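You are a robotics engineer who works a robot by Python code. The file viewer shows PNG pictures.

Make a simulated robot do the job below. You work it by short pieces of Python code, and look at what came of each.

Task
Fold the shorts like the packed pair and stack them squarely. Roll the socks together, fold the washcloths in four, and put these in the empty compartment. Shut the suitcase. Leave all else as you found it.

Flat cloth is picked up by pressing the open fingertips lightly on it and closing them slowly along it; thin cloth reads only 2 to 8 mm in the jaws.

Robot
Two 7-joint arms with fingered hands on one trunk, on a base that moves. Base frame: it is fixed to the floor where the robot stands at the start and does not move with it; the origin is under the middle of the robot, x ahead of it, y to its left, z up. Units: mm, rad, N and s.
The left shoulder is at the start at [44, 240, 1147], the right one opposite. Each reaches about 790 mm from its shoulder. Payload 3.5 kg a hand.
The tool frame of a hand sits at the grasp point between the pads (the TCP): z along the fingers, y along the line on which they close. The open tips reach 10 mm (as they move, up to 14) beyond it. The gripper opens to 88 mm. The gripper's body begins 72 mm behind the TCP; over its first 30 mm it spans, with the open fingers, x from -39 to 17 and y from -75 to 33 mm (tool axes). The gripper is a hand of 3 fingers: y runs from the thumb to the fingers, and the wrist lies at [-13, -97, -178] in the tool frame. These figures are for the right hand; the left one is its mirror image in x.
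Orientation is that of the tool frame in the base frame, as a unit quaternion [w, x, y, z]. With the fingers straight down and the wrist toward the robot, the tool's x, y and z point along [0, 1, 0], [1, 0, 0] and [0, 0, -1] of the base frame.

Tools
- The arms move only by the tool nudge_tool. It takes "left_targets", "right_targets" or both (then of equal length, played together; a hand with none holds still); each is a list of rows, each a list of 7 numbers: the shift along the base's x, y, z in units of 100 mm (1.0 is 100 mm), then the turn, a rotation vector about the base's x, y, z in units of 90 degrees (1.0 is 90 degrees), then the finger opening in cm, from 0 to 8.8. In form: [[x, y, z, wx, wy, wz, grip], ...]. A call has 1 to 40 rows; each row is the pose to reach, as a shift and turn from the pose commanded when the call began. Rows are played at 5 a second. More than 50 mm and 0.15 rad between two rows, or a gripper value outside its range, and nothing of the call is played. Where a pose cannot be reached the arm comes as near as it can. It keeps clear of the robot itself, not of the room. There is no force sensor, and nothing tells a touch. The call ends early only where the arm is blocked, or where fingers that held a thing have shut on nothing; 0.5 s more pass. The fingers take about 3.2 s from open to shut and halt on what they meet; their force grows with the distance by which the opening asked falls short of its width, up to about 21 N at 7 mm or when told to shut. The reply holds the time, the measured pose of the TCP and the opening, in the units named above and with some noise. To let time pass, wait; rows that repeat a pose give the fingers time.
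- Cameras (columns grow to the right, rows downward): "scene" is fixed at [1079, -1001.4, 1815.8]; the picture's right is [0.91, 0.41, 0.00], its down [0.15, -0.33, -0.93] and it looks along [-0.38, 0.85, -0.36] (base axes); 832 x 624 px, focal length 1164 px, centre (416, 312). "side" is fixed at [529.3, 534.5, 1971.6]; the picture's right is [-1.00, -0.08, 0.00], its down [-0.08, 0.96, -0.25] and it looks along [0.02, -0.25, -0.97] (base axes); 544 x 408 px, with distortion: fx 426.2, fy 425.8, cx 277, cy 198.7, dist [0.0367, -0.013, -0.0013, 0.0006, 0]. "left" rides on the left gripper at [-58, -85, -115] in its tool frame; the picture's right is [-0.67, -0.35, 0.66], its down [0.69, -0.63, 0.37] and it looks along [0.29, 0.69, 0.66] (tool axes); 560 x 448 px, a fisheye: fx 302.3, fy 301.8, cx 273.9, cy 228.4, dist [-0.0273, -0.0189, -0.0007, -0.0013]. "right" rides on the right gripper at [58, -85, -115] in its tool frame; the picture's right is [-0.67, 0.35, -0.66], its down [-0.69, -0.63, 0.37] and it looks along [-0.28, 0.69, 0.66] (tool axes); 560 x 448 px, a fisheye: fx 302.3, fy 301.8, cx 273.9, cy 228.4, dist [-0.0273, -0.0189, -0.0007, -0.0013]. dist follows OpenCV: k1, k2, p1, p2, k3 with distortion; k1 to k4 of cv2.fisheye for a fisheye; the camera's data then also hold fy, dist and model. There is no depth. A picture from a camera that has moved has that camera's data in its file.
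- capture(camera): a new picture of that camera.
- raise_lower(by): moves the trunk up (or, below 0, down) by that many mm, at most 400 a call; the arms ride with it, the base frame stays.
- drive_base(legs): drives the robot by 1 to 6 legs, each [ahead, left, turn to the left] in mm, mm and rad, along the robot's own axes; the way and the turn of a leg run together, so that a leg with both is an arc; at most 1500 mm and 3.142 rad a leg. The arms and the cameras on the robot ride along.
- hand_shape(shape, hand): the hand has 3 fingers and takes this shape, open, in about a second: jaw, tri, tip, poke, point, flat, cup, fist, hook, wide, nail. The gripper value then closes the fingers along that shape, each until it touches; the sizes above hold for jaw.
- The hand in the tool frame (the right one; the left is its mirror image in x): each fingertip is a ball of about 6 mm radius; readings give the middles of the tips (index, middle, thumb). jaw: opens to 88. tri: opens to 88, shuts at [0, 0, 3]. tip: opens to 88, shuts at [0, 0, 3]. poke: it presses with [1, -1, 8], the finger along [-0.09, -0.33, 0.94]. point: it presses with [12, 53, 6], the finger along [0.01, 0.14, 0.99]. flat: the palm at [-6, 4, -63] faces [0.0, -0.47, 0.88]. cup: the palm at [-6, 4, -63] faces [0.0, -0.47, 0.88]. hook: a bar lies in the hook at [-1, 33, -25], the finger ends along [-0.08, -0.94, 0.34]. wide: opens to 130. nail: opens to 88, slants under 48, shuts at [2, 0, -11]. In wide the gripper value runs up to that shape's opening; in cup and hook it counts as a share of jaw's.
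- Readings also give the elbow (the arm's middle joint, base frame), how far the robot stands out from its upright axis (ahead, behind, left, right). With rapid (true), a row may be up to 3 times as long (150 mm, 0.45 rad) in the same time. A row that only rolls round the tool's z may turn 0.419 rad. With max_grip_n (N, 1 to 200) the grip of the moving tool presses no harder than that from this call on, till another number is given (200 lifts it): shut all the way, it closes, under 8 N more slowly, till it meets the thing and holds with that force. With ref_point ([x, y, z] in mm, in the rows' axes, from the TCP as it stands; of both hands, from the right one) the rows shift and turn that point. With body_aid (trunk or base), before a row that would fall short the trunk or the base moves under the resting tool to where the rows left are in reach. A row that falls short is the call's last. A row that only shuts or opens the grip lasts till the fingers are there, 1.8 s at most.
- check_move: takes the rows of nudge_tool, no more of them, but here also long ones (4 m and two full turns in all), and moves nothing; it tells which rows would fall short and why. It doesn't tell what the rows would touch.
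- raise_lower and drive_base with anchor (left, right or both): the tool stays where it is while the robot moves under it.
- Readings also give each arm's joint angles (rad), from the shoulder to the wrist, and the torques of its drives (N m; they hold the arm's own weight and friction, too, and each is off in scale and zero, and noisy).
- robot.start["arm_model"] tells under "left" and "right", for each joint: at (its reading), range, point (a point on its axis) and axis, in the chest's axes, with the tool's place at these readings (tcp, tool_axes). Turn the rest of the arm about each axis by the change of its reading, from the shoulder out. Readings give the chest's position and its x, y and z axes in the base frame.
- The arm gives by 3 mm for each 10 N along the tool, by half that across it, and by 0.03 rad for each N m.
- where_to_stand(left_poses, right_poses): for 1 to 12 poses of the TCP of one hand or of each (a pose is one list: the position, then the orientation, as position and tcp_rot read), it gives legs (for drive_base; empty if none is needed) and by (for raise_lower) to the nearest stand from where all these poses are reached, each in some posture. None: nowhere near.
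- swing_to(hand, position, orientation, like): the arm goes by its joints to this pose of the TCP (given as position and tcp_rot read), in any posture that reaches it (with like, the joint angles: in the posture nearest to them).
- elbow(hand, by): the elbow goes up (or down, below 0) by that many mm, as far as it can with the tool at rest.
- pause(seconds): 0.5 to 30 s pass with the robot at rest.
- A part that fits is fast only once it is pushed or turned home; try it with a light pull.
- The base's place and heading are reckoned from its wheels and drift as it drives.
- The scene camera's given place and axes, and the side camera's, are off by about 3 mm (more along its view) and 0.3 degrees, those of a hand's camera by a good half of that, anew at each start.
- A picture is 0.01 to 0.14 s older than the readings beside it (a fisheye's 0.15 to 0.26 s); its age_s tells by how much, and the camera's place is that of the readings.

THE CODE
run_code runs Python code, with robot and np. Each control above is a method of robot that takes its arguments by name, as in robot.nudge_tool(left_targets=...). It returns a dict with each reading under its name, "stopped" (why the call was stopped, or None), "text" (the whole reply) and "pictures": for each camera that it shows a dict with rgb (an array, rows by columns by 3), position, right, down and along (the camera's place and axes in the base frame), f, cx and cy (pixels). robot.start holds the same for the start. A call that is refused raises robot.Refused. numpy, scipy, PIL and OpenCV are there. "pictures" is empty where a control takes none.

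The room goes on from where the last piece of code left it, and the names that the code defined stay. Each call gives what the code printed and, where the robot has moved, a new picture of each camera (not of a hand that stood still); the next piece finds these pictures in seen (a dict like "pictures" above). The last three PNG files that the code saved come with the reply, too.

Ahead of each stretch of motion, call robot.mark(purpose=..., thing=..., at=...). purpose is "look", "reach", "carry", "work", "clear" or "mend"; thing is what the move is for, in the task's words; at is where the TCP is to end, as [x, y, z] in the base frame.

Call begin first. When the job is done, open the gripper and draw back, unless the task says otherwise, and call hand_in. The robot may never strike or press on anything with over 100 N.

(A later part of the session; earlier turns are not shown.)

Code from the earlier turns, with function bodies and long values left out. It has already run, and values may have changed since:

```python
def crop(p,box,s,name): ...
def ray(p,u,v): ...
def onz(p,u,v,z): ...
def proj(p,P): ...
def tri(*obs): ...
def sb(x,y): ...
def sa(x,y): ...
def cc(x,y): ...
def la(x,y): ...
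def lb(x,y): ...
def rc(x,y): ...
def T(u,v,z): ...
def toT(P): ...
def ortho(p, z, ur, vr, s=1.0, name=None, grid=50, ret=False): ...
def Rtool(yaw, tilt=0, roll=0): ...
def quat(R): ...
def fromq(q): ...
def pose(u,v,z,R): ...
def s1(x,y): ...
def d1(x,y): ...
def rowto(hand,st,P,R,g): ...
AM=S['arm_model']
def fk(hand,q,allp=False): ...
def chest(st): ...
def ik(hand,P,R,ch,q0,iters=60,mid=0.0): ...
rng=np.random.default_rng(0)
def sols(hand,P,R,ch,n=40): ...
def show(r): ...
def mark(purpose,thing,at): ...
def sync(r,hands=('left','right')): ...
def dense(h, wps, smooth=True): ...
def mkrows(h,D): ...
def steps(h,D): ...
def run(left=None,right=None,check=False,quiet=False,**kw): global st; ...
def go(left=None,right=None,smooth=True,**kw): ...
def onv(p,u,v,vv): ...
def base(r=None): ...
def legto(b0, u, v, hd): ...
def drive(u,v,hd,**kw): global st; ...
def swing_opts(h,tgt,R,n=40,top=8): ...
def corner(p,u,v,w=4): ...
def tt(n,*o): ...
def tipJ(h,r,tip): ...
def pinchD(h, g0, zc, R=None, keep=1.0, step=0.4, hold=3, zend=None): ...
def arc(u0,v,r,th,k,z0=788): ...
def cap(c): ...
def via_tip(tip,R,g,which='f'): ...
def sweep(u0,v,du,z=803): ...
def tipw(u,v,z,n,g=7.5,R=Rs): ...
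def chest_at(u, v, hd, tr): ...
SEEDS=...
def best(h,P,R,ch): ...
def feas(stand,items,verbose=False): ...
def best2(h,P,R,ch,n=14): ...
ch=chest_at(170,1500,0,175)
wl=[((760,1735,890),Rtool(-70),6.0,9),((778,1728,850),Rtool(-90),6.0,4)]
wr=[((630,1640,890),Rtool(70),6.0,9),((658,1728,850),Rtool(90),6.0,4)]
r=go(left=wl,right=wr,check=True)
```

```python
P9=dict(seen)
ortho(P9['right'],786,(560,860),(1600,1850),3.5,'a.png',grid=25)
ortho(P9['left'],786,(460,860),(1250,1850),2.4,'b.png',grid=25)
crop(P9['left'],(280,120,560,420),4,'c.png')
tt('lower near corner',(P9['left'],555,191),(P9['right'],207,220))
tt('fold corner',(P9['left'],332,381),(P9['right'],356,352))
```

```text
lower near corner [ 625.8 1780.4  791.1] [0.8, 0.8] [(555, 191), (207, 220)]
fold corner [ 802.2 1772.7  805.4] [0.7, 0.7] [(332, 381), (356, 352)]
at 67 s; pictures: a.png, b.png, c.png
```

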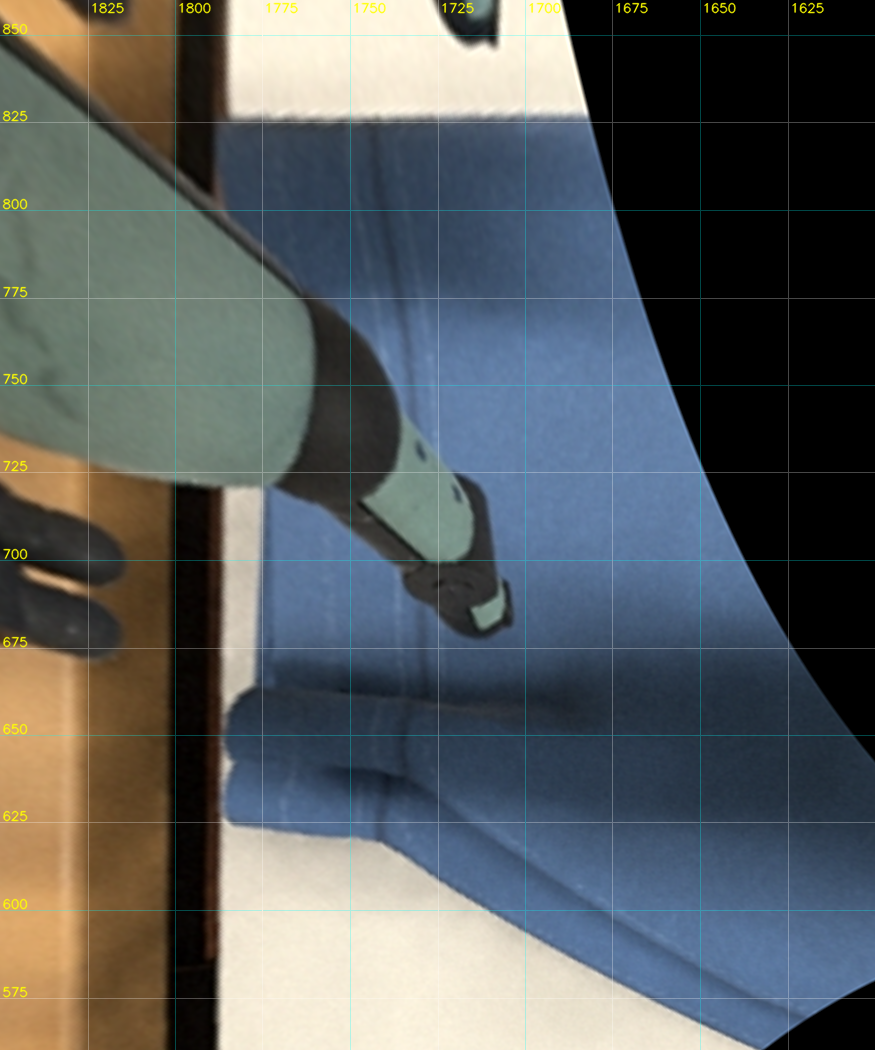

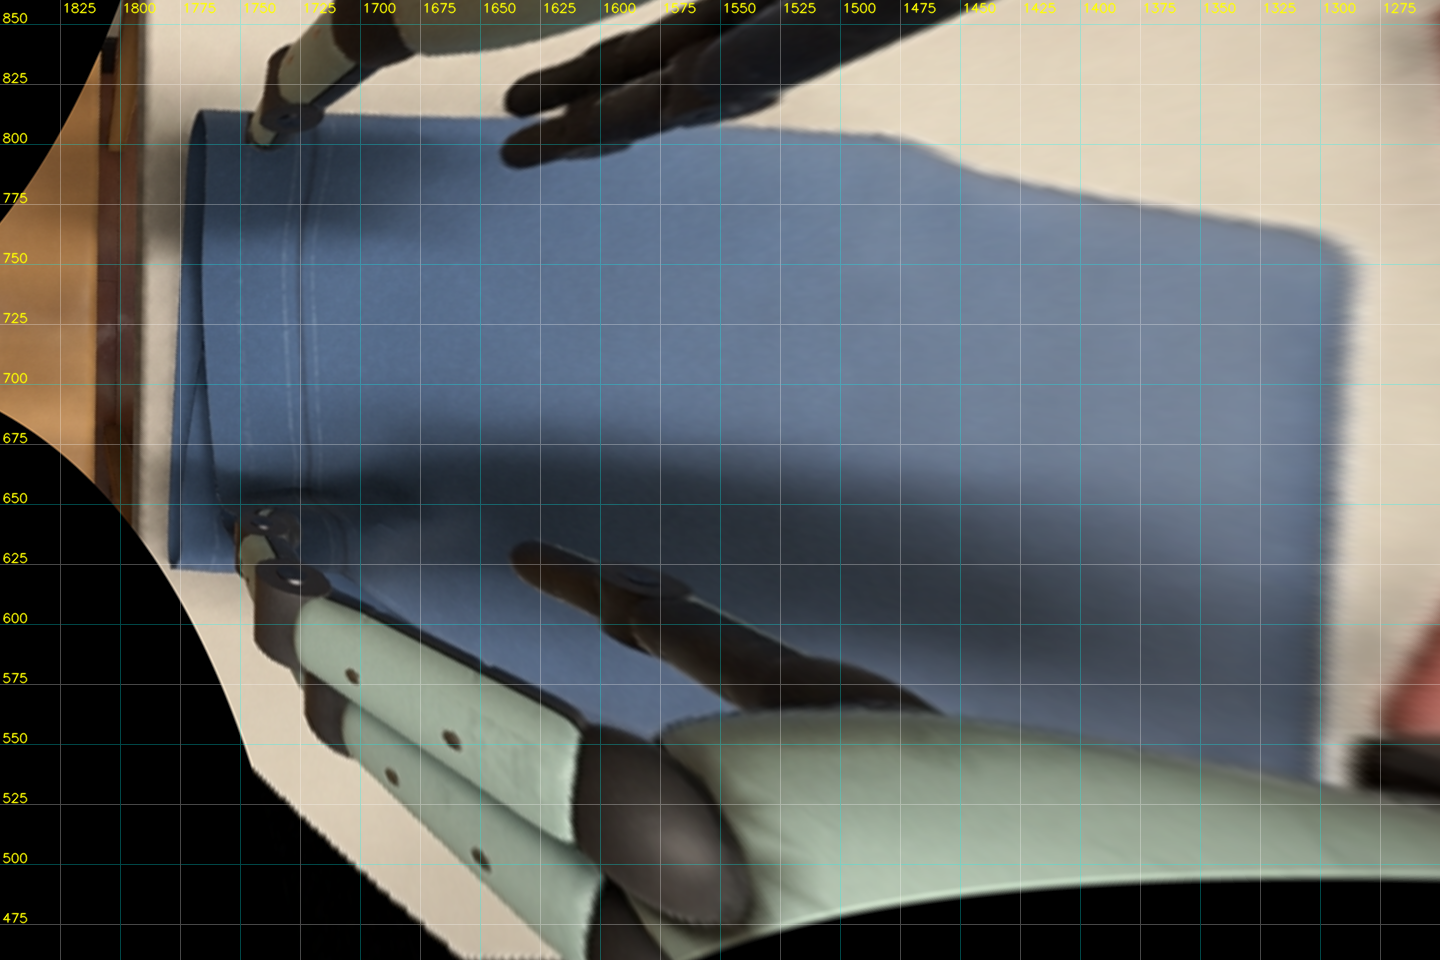

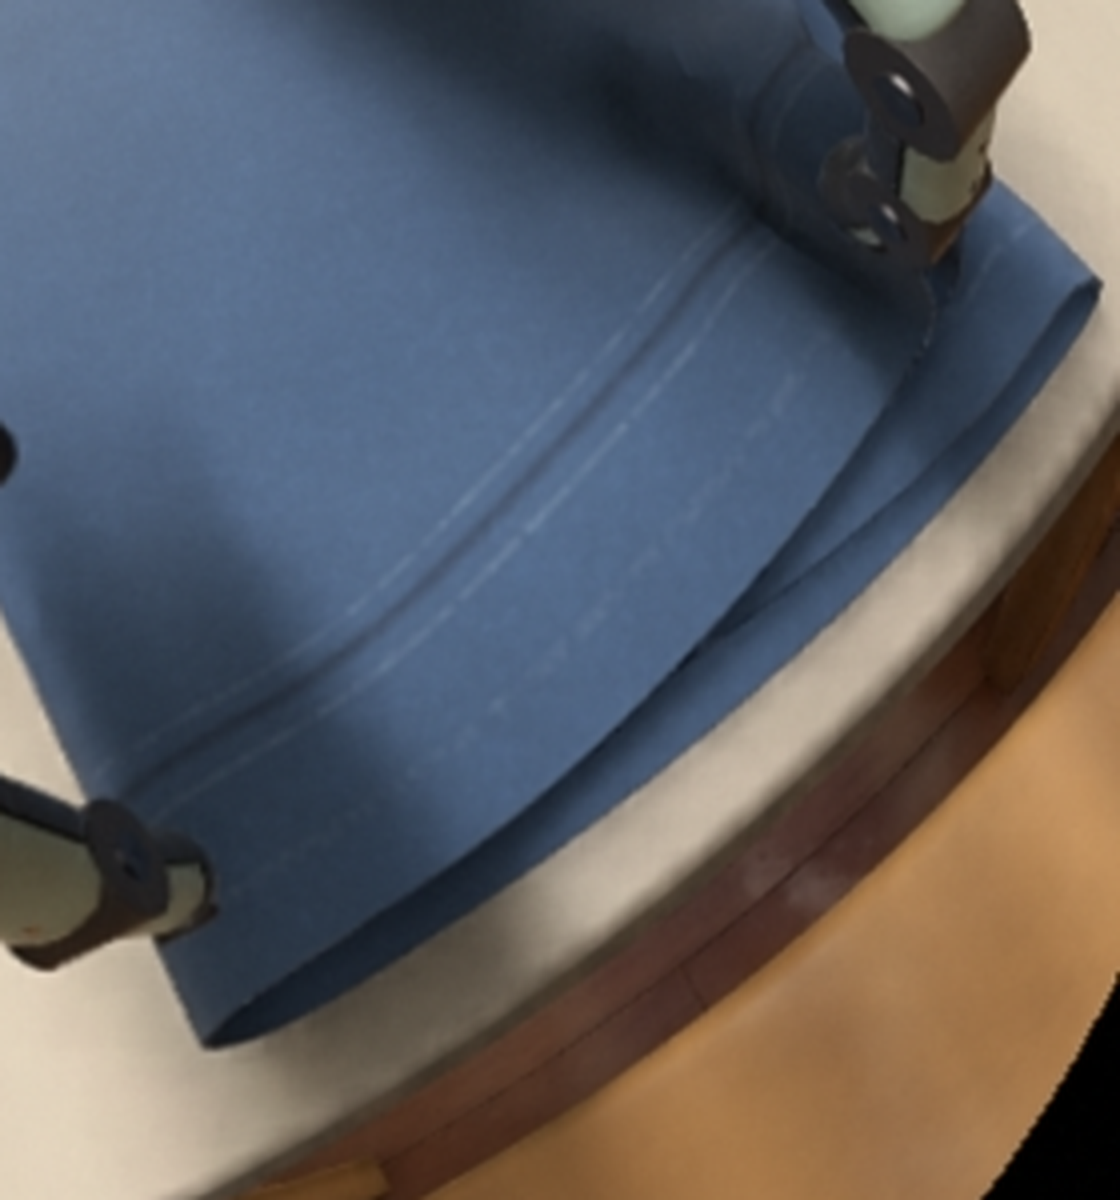

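```python
mark('reach','shorts',(783,1735,791))
go(left=[((783,1735,805),Rtool(-90,-2),6.0,3),((783,1735,791),None,None,3)],right=[((672,1736,805),Rtool(90,-2),6.0,3),((672,1736,791),None,None,3)])
mark('work','shorts',(783,1708,790))
run(pinchD('left',6.0,790,keep=-1,hold=4),pinchD('right',6.0,790,keep=1,hold=4))
```

```text
left: T[ 783.1 1733.6  793.6] y[-0.   -1.   -0.02] z[-0.    0.02 -1.  ] open 47.9 el[ 529. 1965. 1030.] q[ 1.28  0.89 -1.12  1.25  2.3  -1.29 -0.78]
    tips [[-5.7, 30.4, 2.9], [8.2, 30.8, 3.4], [0.3, -27.4, 1.0]] tq [10.2, 6.33, 2.28, -1.23, -1.16, -0.51, -0.17]
right: T[ 672.  1735.2  792.6] y[-0.    1.   -0.03] z[-0.   -0.03 -1.  ] open 58.7 el[ 566. 1376. 1010.] q[ 1.48  0.23 -1.26  1.26  1.73 -1.06 -0.05]
    tips [[5.2, 35.1, 2.8], [-8.7, 35.8, 2.2], [0.5, -37.2, 1.5]] tq [17.17, 2.36, 5.49, 0.1, 0.09, -0.05, -0.05]
base [ 186. 1570.] hd -0.3 chest [ 241. 1572. 1098.] bow 12.9 travel [-175.0, 279.0] t 68.5
left joints allow a turn about the tool's z of: [0.698, -1.222]
right joints allow a turn about the tool's z of: [2.094, -0.698]
left: T[ 783.2 1707.7  792.6] y[-0.   -1.   -0.03] z[-0.    0.03 -1.  ] open 10.3 el[ 538. 1950. 1028.] q[ 1.31  0.84 -1.13  1.25  2.26 -1.27 -0.73]
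    tips [[-4.9, 9.8, 2.7], [8.8, 9.5, 2.8], [-2.0, -6.6, 0.5]] tq [12.02, 3.27, 3.45, 0.58, -0.29, -0.03, 0.02]
right: T[ 672.4 1708.2  792.1] y[-0.    1.   -0.03] z[-0.   -0.03 -1.  ] open 14.6 el[ 567. 1348. 1008.] q[ 1.45  0.32 -1.25  1.36  1.72 -1.07 -0.04]
    tips [[5.2, 11.7, 2.3], [-9.5, 13.2, 2.4], [2.4, -5.4, 0.4]] tq [15.46, 2.06, 4.11, 0.16, 0.18, -0.42, -0.07]
base [ 186. 1570.] hd -0.3 chest [ 240. 1573. 1098.] bow 12.9 travel [-175.0, 279.0] t 72.5
left joints allow a turn about the tool's z of: [0.698, -1.222]
right joints allow a turn about the tool's z of: [2.094, -0.873]
at 73 s; pictures: scene, right, left, side
```

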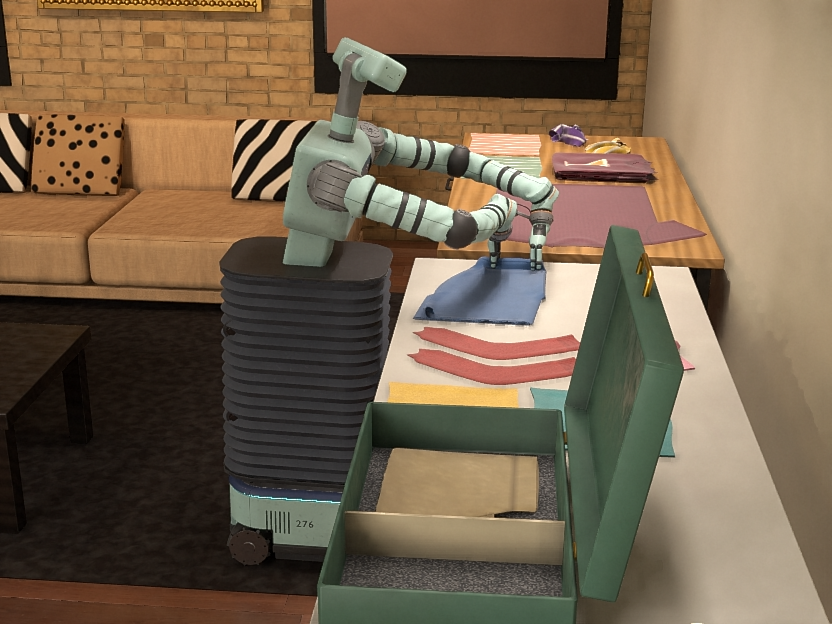

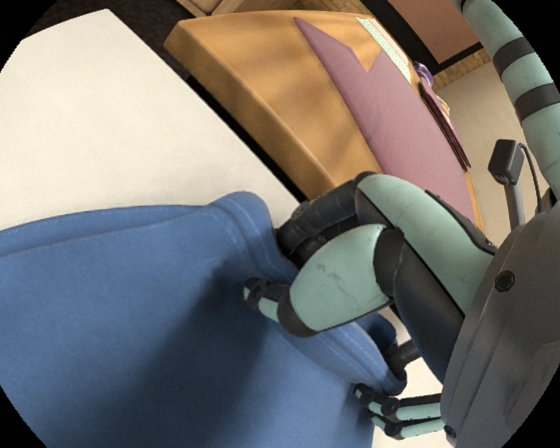

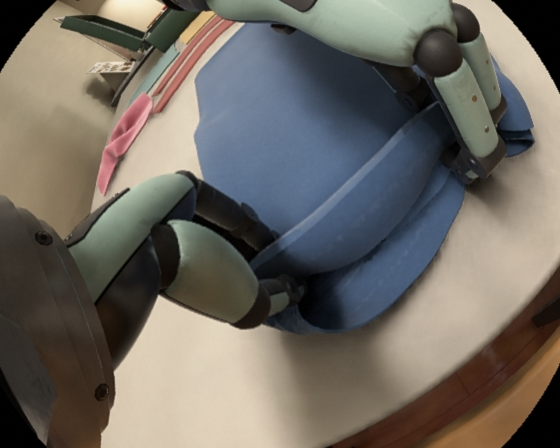

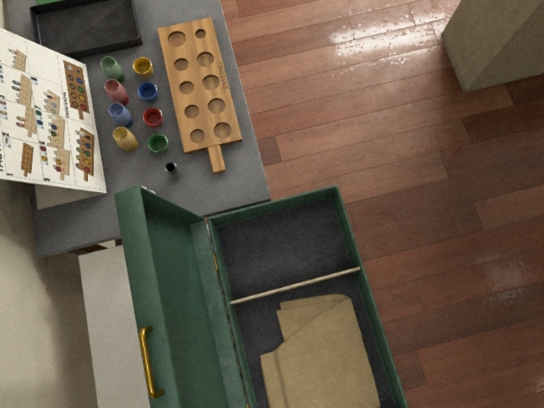

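```python
P10=dict(seen)
crop(P10['left'],(220,60,560,360),4,'a.png')
crop(P10['right'],(160,160,450,448),4,'b.png')
ortho(P10['left'],782,(460,860),(1250,1850),2.4,'c.png',grid=25)
```

```text
at 73 s; pictures: a.png, b.png, c.png
```

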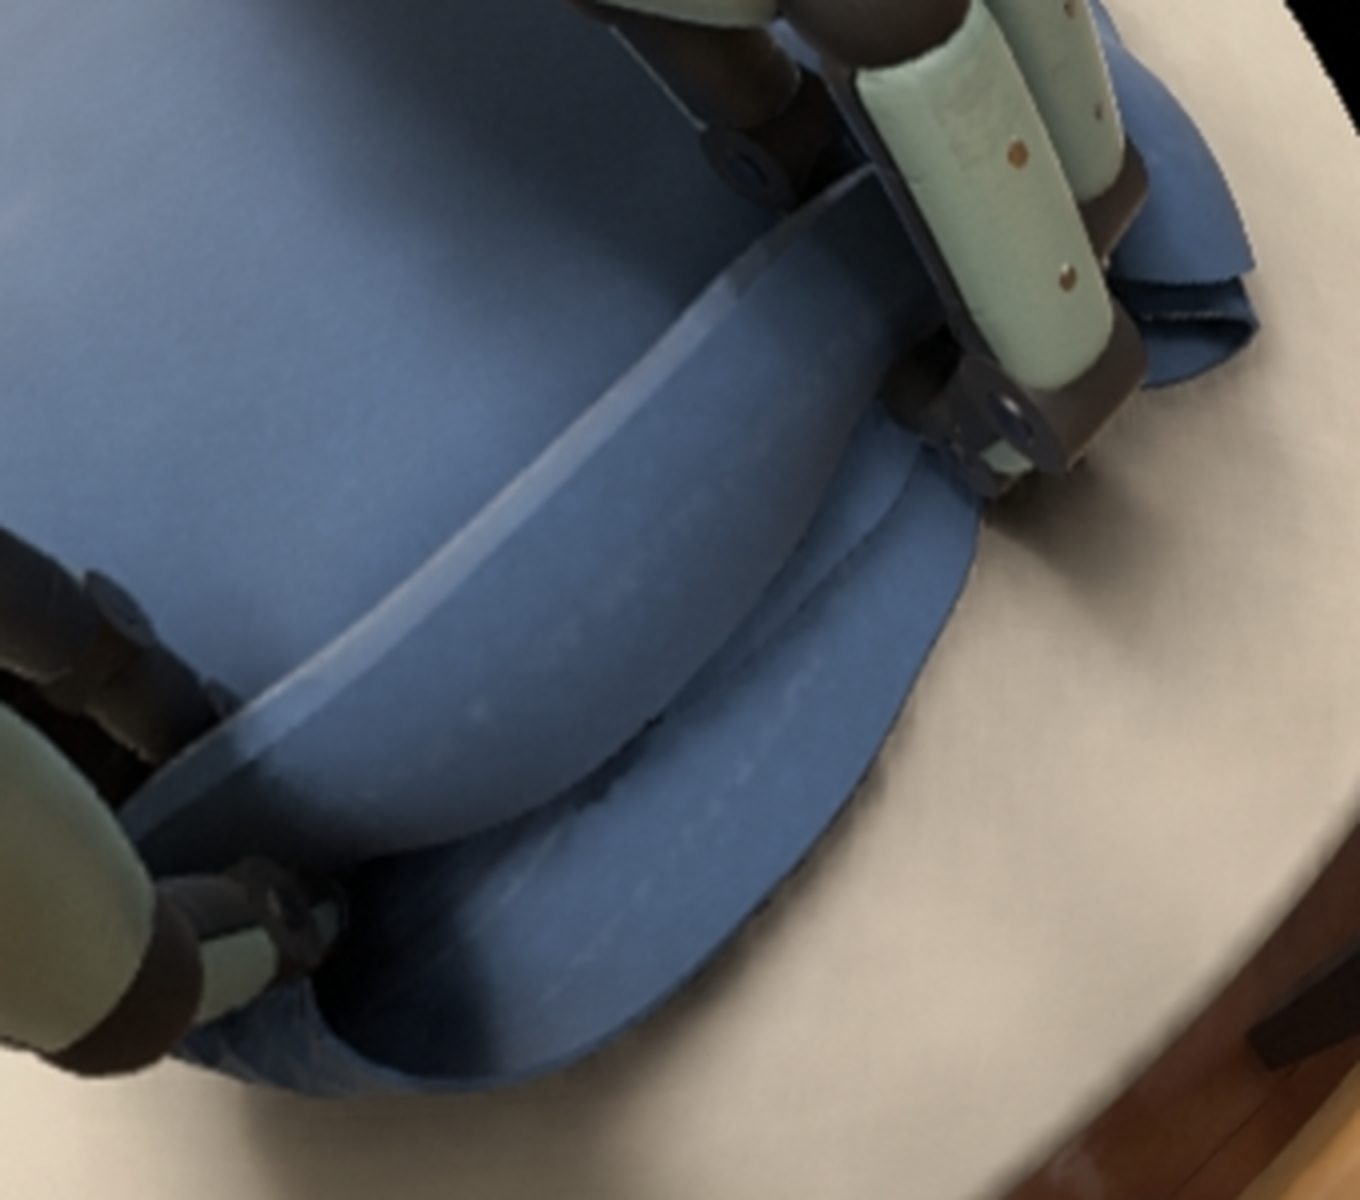

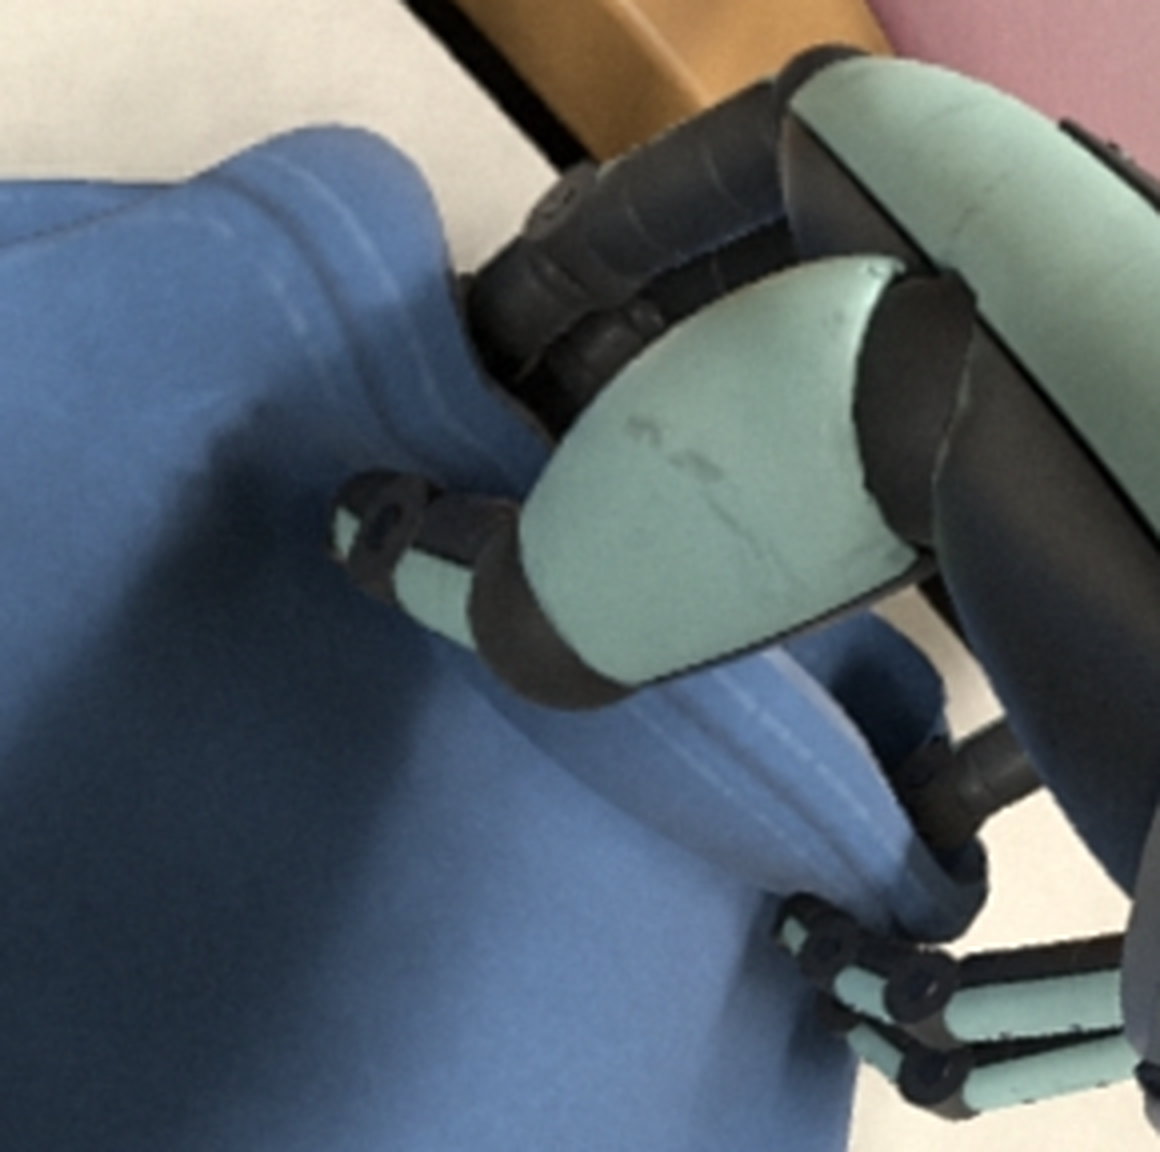

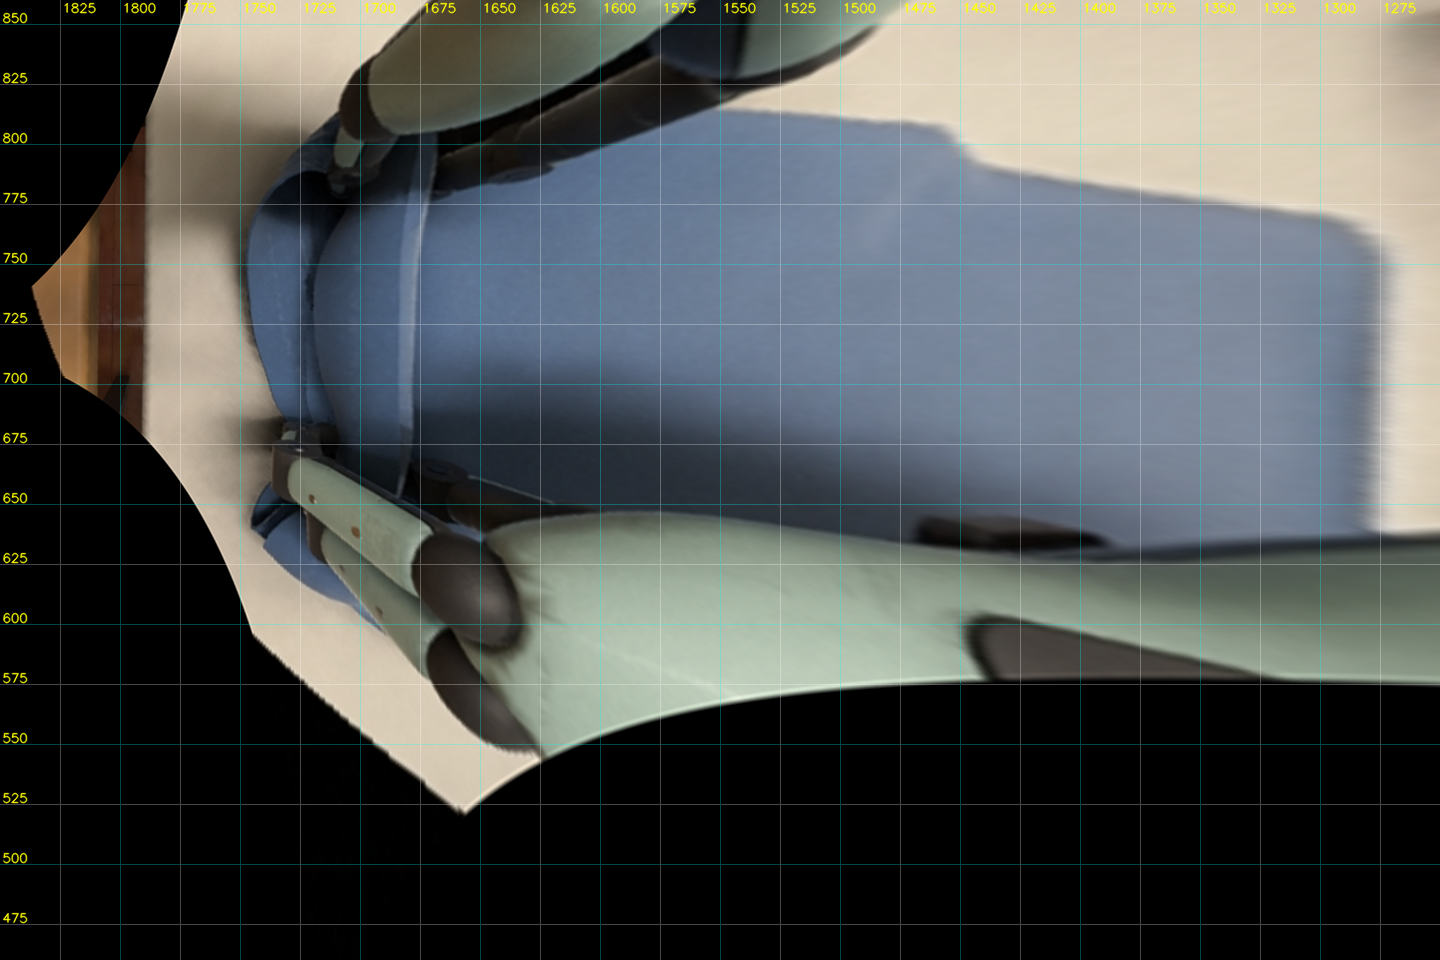

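```python
wl=[((783,1690,835),Rtool(-90,0),0,3),((783,1660,890),None,0,3),((783,1622,925),None,0,3)]
wr=[((672,1690,835),Rtool(90,0),0,3),((672,1660,890),None,0,3),((672,1622,925),None,0,3)]
r=go(left=wl,right=wr,check=True)
if 'every row' in r['text']:
    mark('work','shorts',(783,1287,812));go(left=wl,right=wr)
    crop(cap('scene'),(400,190,620,350),6,'a.png')
```

```text
left 9 rows; max step [22.207  0.012]
right 9 rows; max step [22.18   0.012]
every row is in reach
left: T[ 783.4 1621.5  924.5] y[-0. -1.  0.] z[-0. -0. -1.] open 9.7 el[ 565. 1916. 1096.] q[ 1.59  0.8  -1.14  1.33  2.34 -1.35 -0.42]
    tips [[-1.2, 10.1, 2.2], [9.0, 9.3, 1.4], [-0.9, -4.4, 0.2]] tq [16.64, 4.75, 7.41, -0.2, -0.04, 0.3, 0.03]
right: T[ 672.5 1621.5  925.1] y[-0.01  1.   -0.  ] z[-0. -0. -1.] open 11.5 el[ 572. 1254. 1080.] q[ 1.57  0.69 -1.11  1.73  1.99 -1.25  0.08]
    tips [[2.8, 11.2, 2.5], [-8.8, 11.5, 2.8], [1.2, -6.0, 1.1]] tq [19.48, 2.61, 7.68, -0.03, 0.41, 0.43, 0.04]
base [ 186. 1570.] hd -0.3 chest [ 243. 1572. 1096.] bow 13.1 travel [-175.0, 279.0] t 75.3
left joints allow a turn about the tool's z of: [0.698, -1.222]
right joints allow a turn about the tool's z of: [2.443, -1.222]
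at 75 s; pictures: scene, right, left, side, a.png
```

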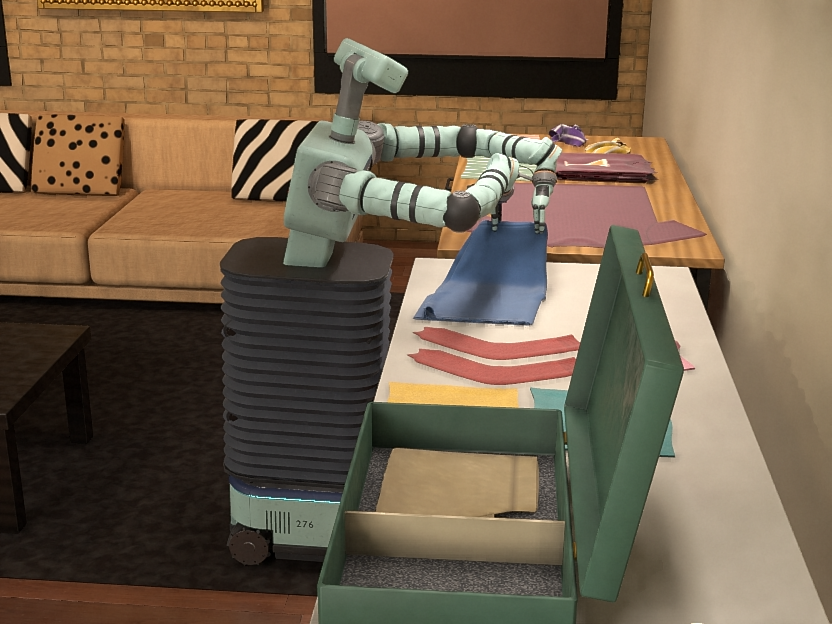

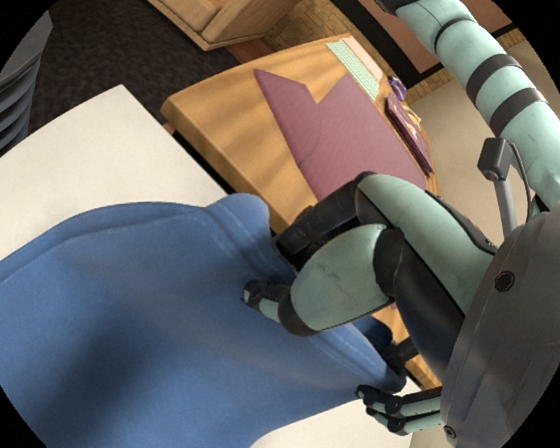

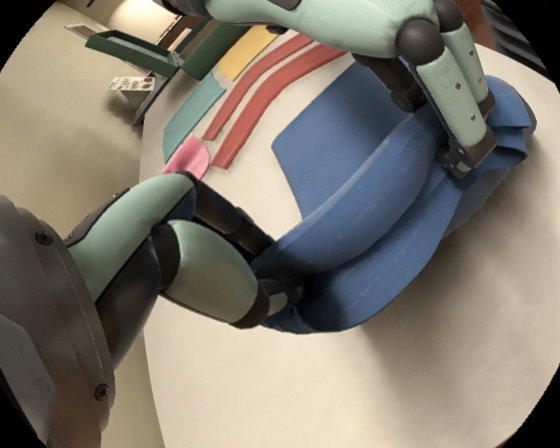

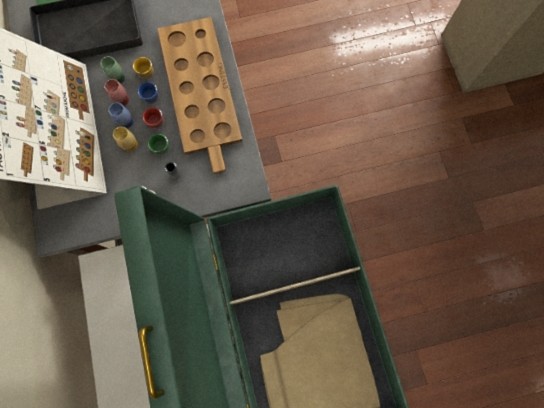

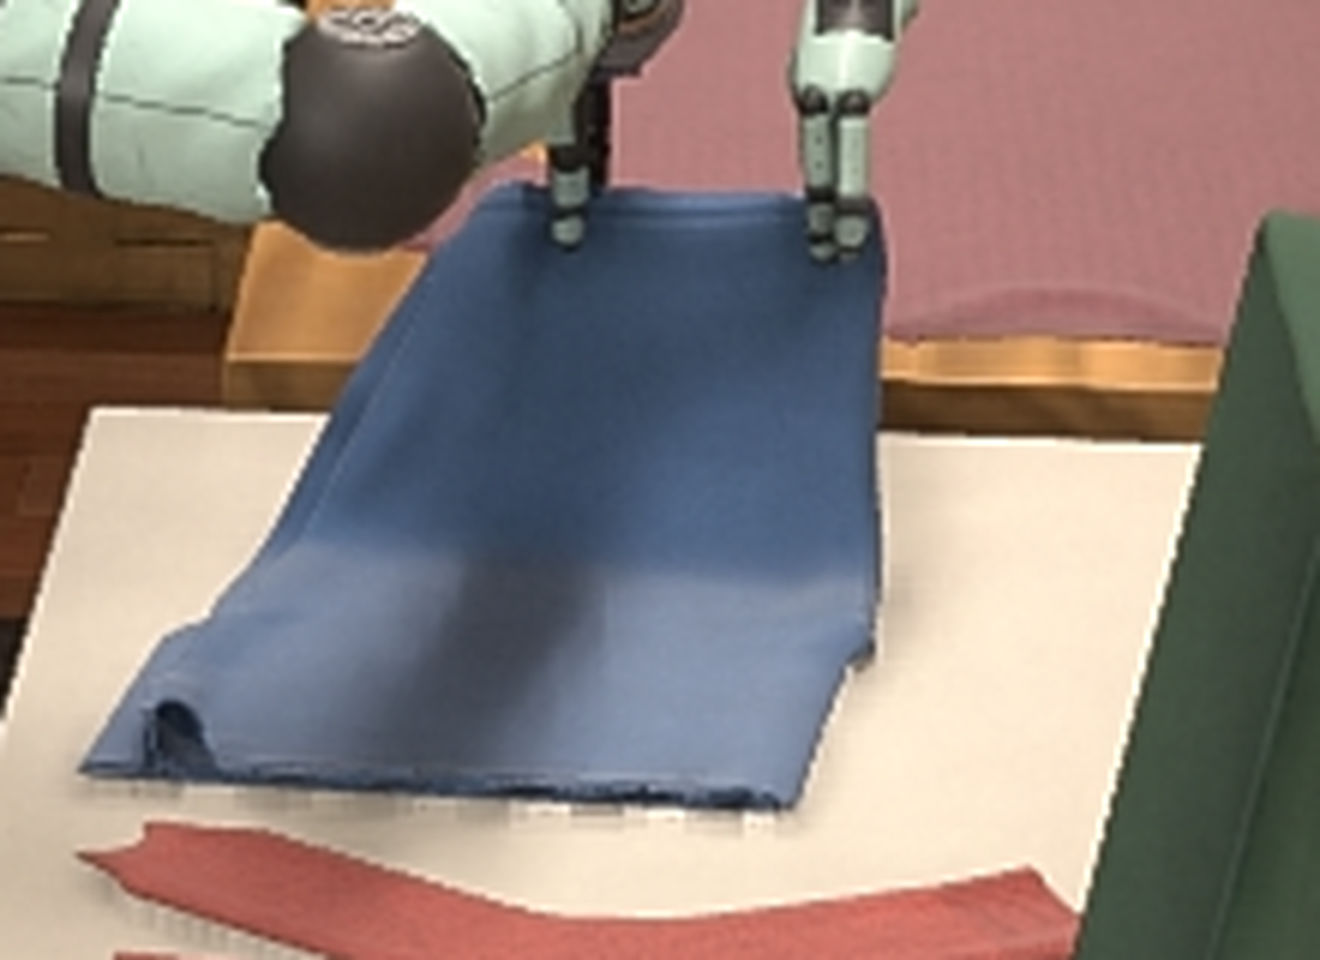

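```python
b=base();drive(b[0],b[1]-258,np.degrees(b[2]))
wl=[((783,1325,875),Rtool(-90,-15),0,3),((783,1298,820),Rtool(-90,-30),0,4)]
wr=[((672,1325,875),Rtool(90,15),0,3),((672,1298,820),Rtool(90,30),0,4)]
r=go(left=wl,right=wr,check=True)
if 'every row' in r['text']:
    go(left=wl,right=wr)
crop(cap('scene'),(400,190,620,350),6,'a.png')
```

```text
leg [   1.504 -257.996    0.   ]
left: T[ 784.7 1372.2  923.3] y[ 0. -1. -0.] z[-0.  0. -1.] open 9.7 el[ 564. 1664. 1092.] q[ 1.58  0.79 -1.13  1.27  2.37 -1.38 -0.46]
    tips [[-1.2, 10.1, 2.2], [9.0, 9.3, 1.4], [-1.2, -5.3, -0.2]] tq [16.16, 5.25, 7.68, -0.35, -0.09, 0.36, -0.02]
right: T[ 672.9 1371.4  923.8] y[-0.01  1.   -0.  ] z[-0. -0. -1.] open 11.5 el[ 577. 1015. 1078.] q[ 1.58  0.65 -1.12  1.67  2.   -1.26  0.06]
    tips [[2.8, 11.2, 2.5], [-9.8, 12.1, 2.8], [1.2, -6.0, 1.1]] tq [20.27, 2.14, 7.62, 0.55, 0.53, 0.46, 0.13]
base [ 188. 1319.] hd 0.0 chest [ 235. 1311. 1095.] bow 12.6 travel [-174.0, 280.0] t 77.6
left 7 rows; max step [28.676  0.087]
right 7 rows; max step [28.573  0.088]
every row is in reach
left: T[ 781.6 1299.1  820.4] y[-0.   -0.87 -0.5 ] z[-0.    0.5  -0.87] open 9.5 el[ 580. 1503. 1075.] q[ 1.71  0.26 -1.42  0.8   2.15 -1.55 -0.26]
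    tips [[-1.2, 10.1, 2.2], [9.5, 8.4, 1.1], [-1.8, -5.2, 1.3]] tq [17.3, 4.32, 4.64, -0.72, -0.21, 0.09, 0.1]
right: T[ 671.3 1298.4  819.2] y[-0.    0.87  0.5 ] z[-0.    0.5  -0.87] open 11.3 el[475. 926. 925.] q[ 0.88  0.76 -0.77  1.71  2.14 -0.96 -0.77]
    tips [[2.2, 11.5, 3.6], [-9.8, 12.1, 2.8], [1.4, -4.8, -0.5]] tq [14.99, 4.81, 5.88, 2.28, 0.46, 0.29, 0.07]
base [ 188. 1319.] hd 0.1 chest [ 234. 1311. 1095.] bow 12.6 travel [-174.0, 280.0] t 79.4
left joints allow a turn about the tool's z of: [0.0, -1.222]
right joints allow a turn about the tool's z of: [0.524, -1.396]
at 79 s; pictures: scene, right, left, side, a.png
```

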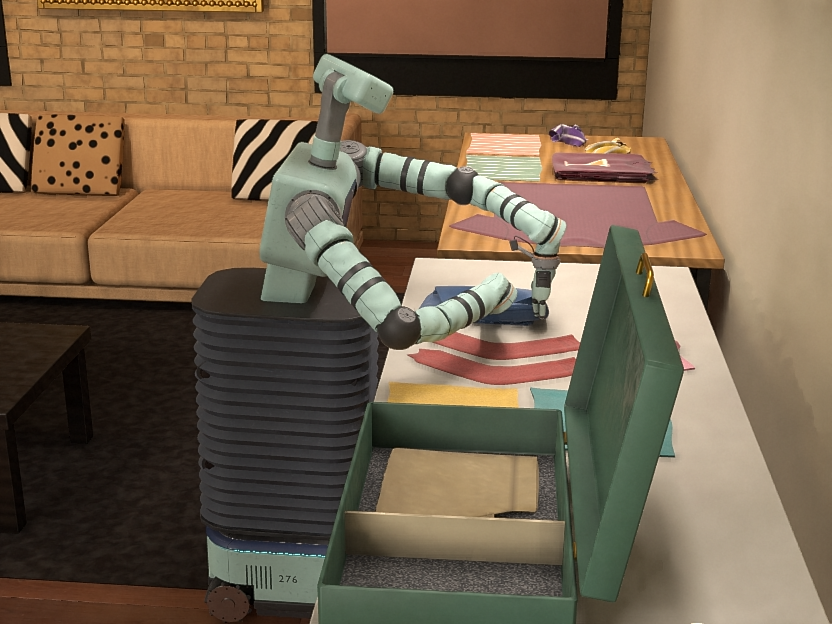

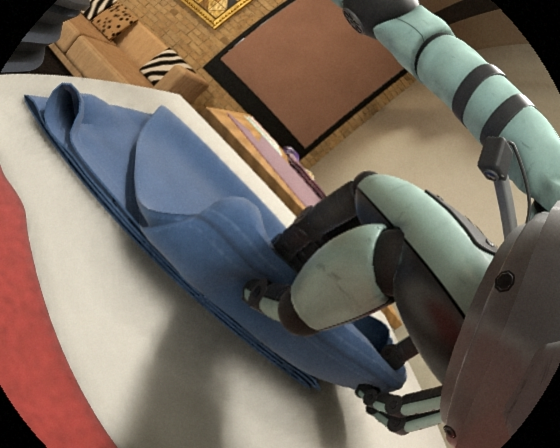

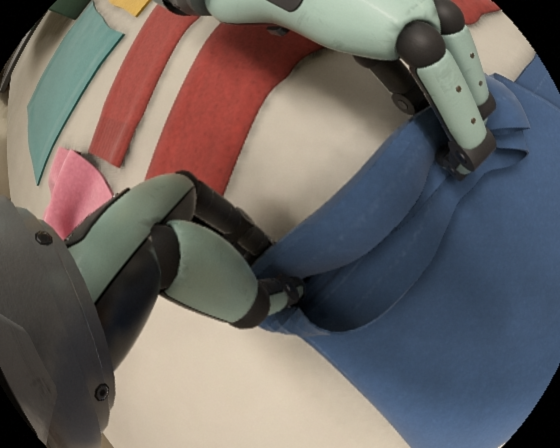

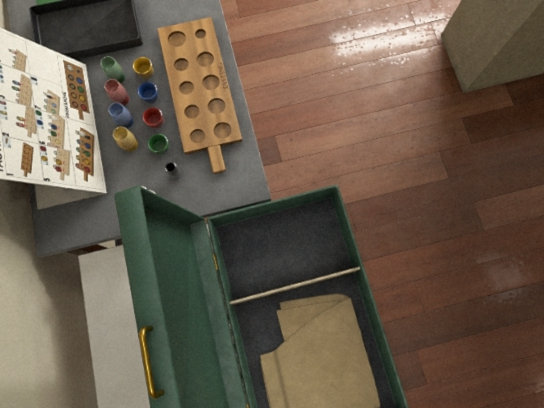

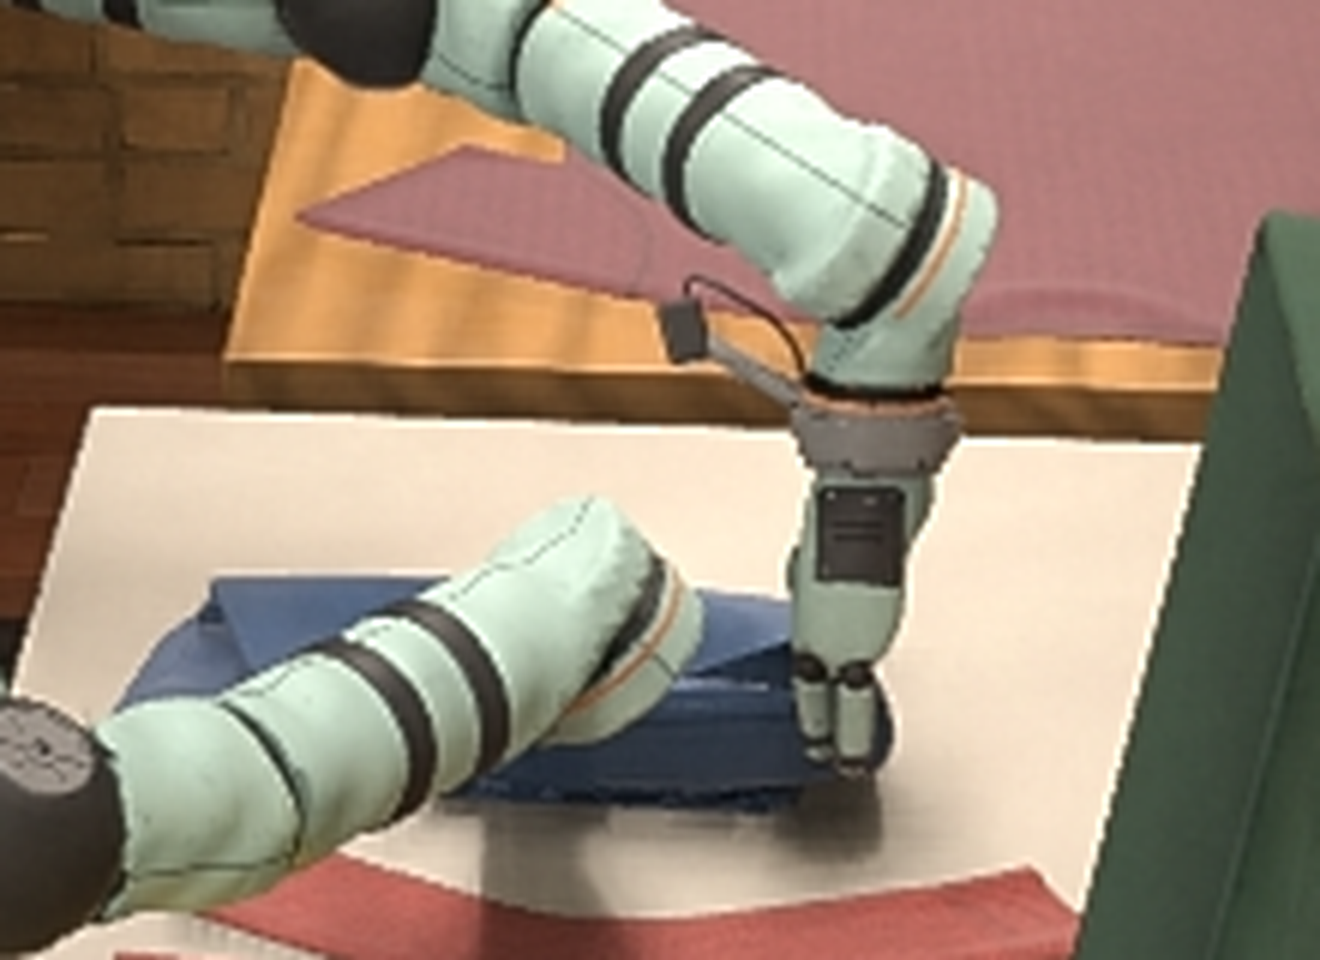

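```python
def rel(h,u,seq):
    W=[]
    for v,z,t,g,n in seq:
        R=Rtool(90,t) if h=='right' else Rtool(-90,-t)
        W.append((via_tip((u,v,z),R,g,'f' if h=='right' else 't'),R,g,n))
    return W
seq=[(1297,818,22,0,2),(1296,808,8,2.2,3),(1280,802,-5,3.8,3),(1255,797,-12,5.0,3),(1228,797,-15,5.5,3),(1225,850,-15,5.5,3)]
wl=rel('left',783,seq)+[((770,1300,900),Rtool(-90,15),6.0,5)]
wr=rel('right',672,seq)+[((640,1200,905),Rtool(90,-10),6.0,5)]
r=go(left=wl,right=wr,check=True)
if 'every row' in r['text']:
    mark('clear','shorts',(770,1300,900));go(left=wl,right=wr)
    crop(cap('scene'),(400,190,620,350),6,'a.png')
```

```text
left 22 rows; max step [32.956  0.081]
right 22 rows; max step [22.567  0.081]
every row is in reach
left: T[ 768.9 1302.5  901.1] y[-0.01 -0.97  0.26] z[ 0.   -0.26 -0.97] open 59.9 el[ 563. 1651. 1042.] q[ 1.43  0.69 -1.03  1.31  2.31 -1.13 -0.59]
    tips [[-5.0, 35.3, 4.0], [10.1, 36.7, 3.1], [-0.2, -35.1, 2.6]] tq [16.34, 3.46, 6.87, 1.27, 0.3, 0.22, 0.1]
right: T[ 639.7 1202.1  905.3] y[ 0.    0.98 -0.18] z[ 0.   -0.18 -0.98] open 58.1 el[ 513.  889. 1092.] q[ 1.43  1.11 -1.07  2.03  2.11 -1.4   0.02]
    tips [[5.1, 35.7, 2.6], [-9.9, 34.9, 2.6], [-0.5, -36.7, 1.8]] tq [16.46, 4.37, 7.26, -0.59, 0.14, 0.24, -0.06]
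base [ 188. 1319.] hd 0.1 chest [ 234. 1311. 1094.] bow 12.6 travel [-174.0, 280.0] t 85.0
left joints allow a turn about the tool's z of: [0.873, -0.698]
right joints allow a turn about the tool's z of: [2.094, -1.047]
at 85 s; pictures: scene, right, left, side, a.png
```

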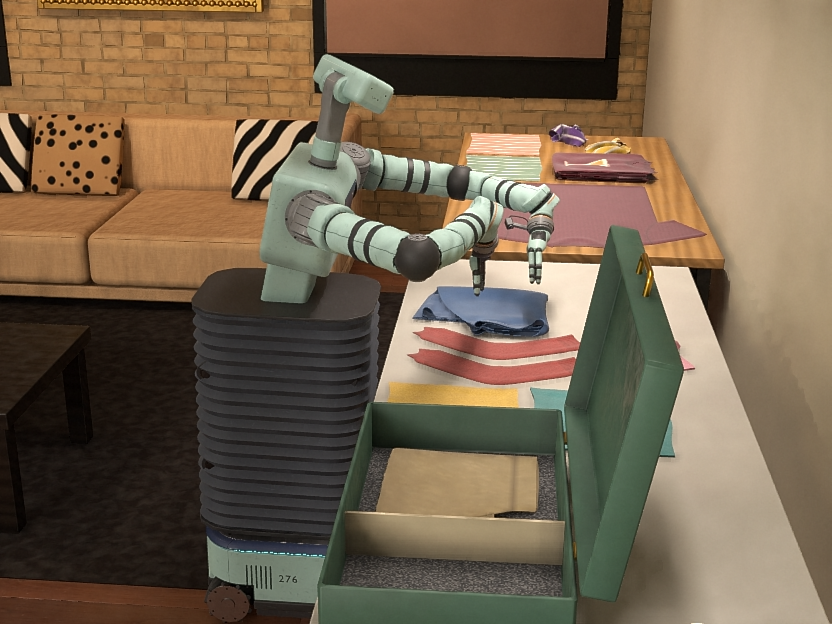

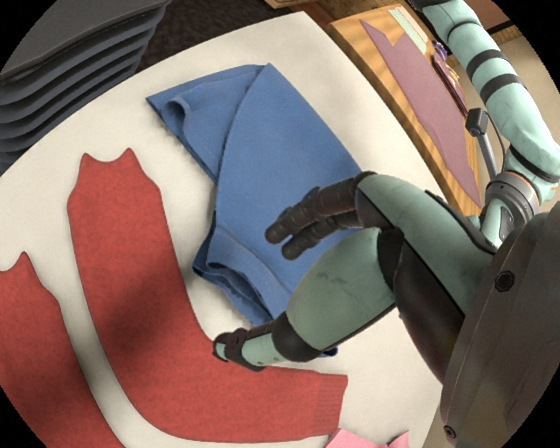

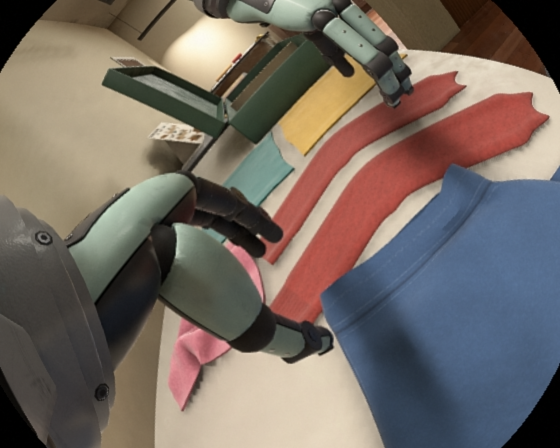

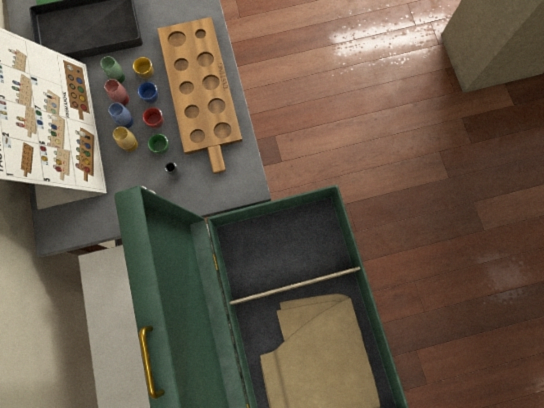

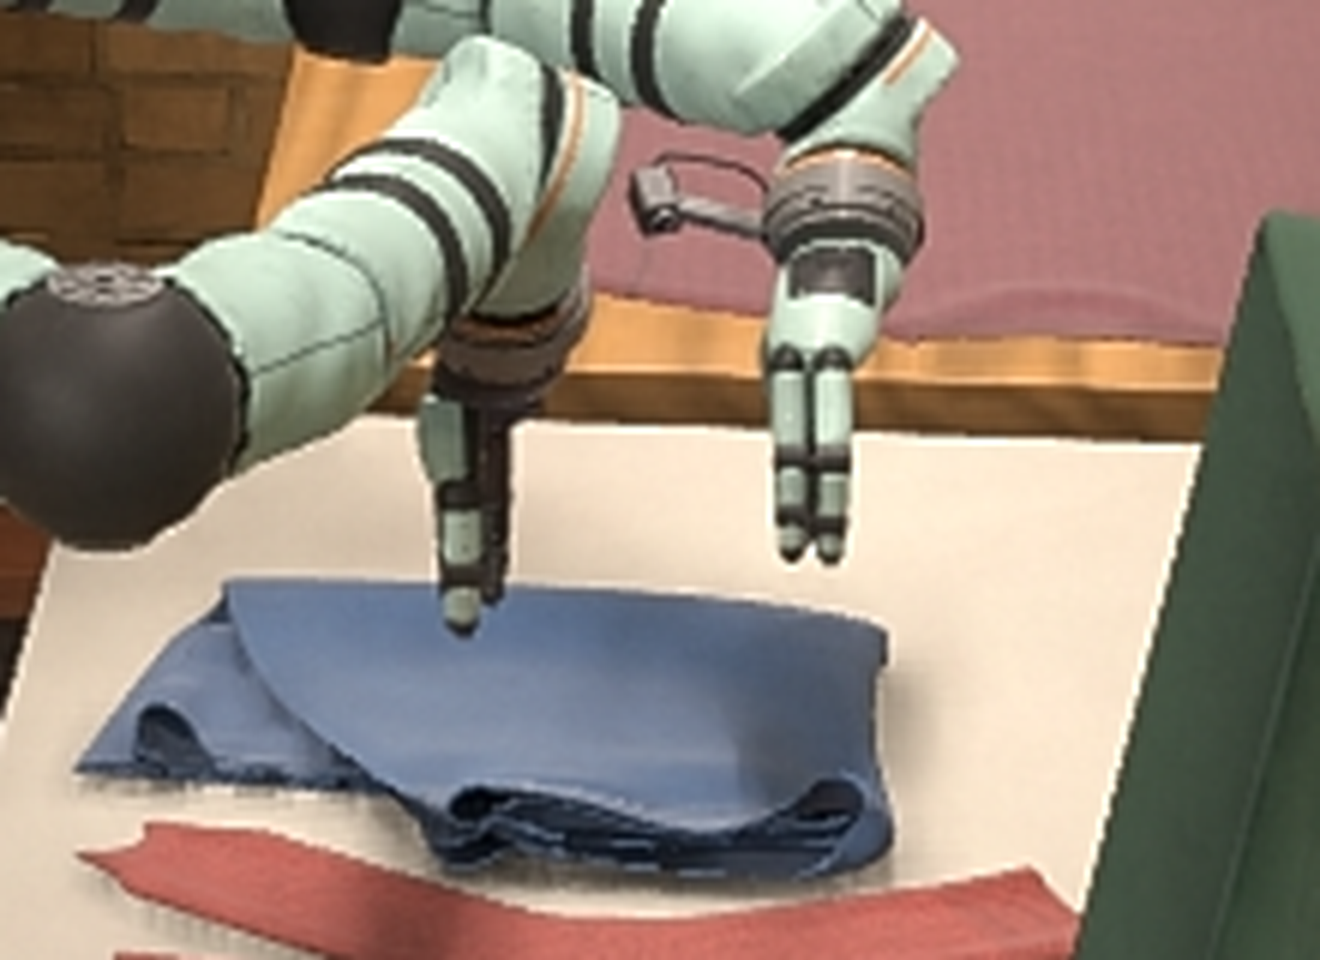

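```python
P11=dict(seen)
ortho(P11['right'],788,(440,920),(950,1600),2,'a.png',grid=25)
ortho(P11['left'],792,(440,920),(950,1600),2,'b.png',grid=25)
ortho(P11['scene'],792,(420,900),(950,1650),2,'c.png',grid=25)
```

```text
at 85 s; pictures: a.png, b.png, c.png
```

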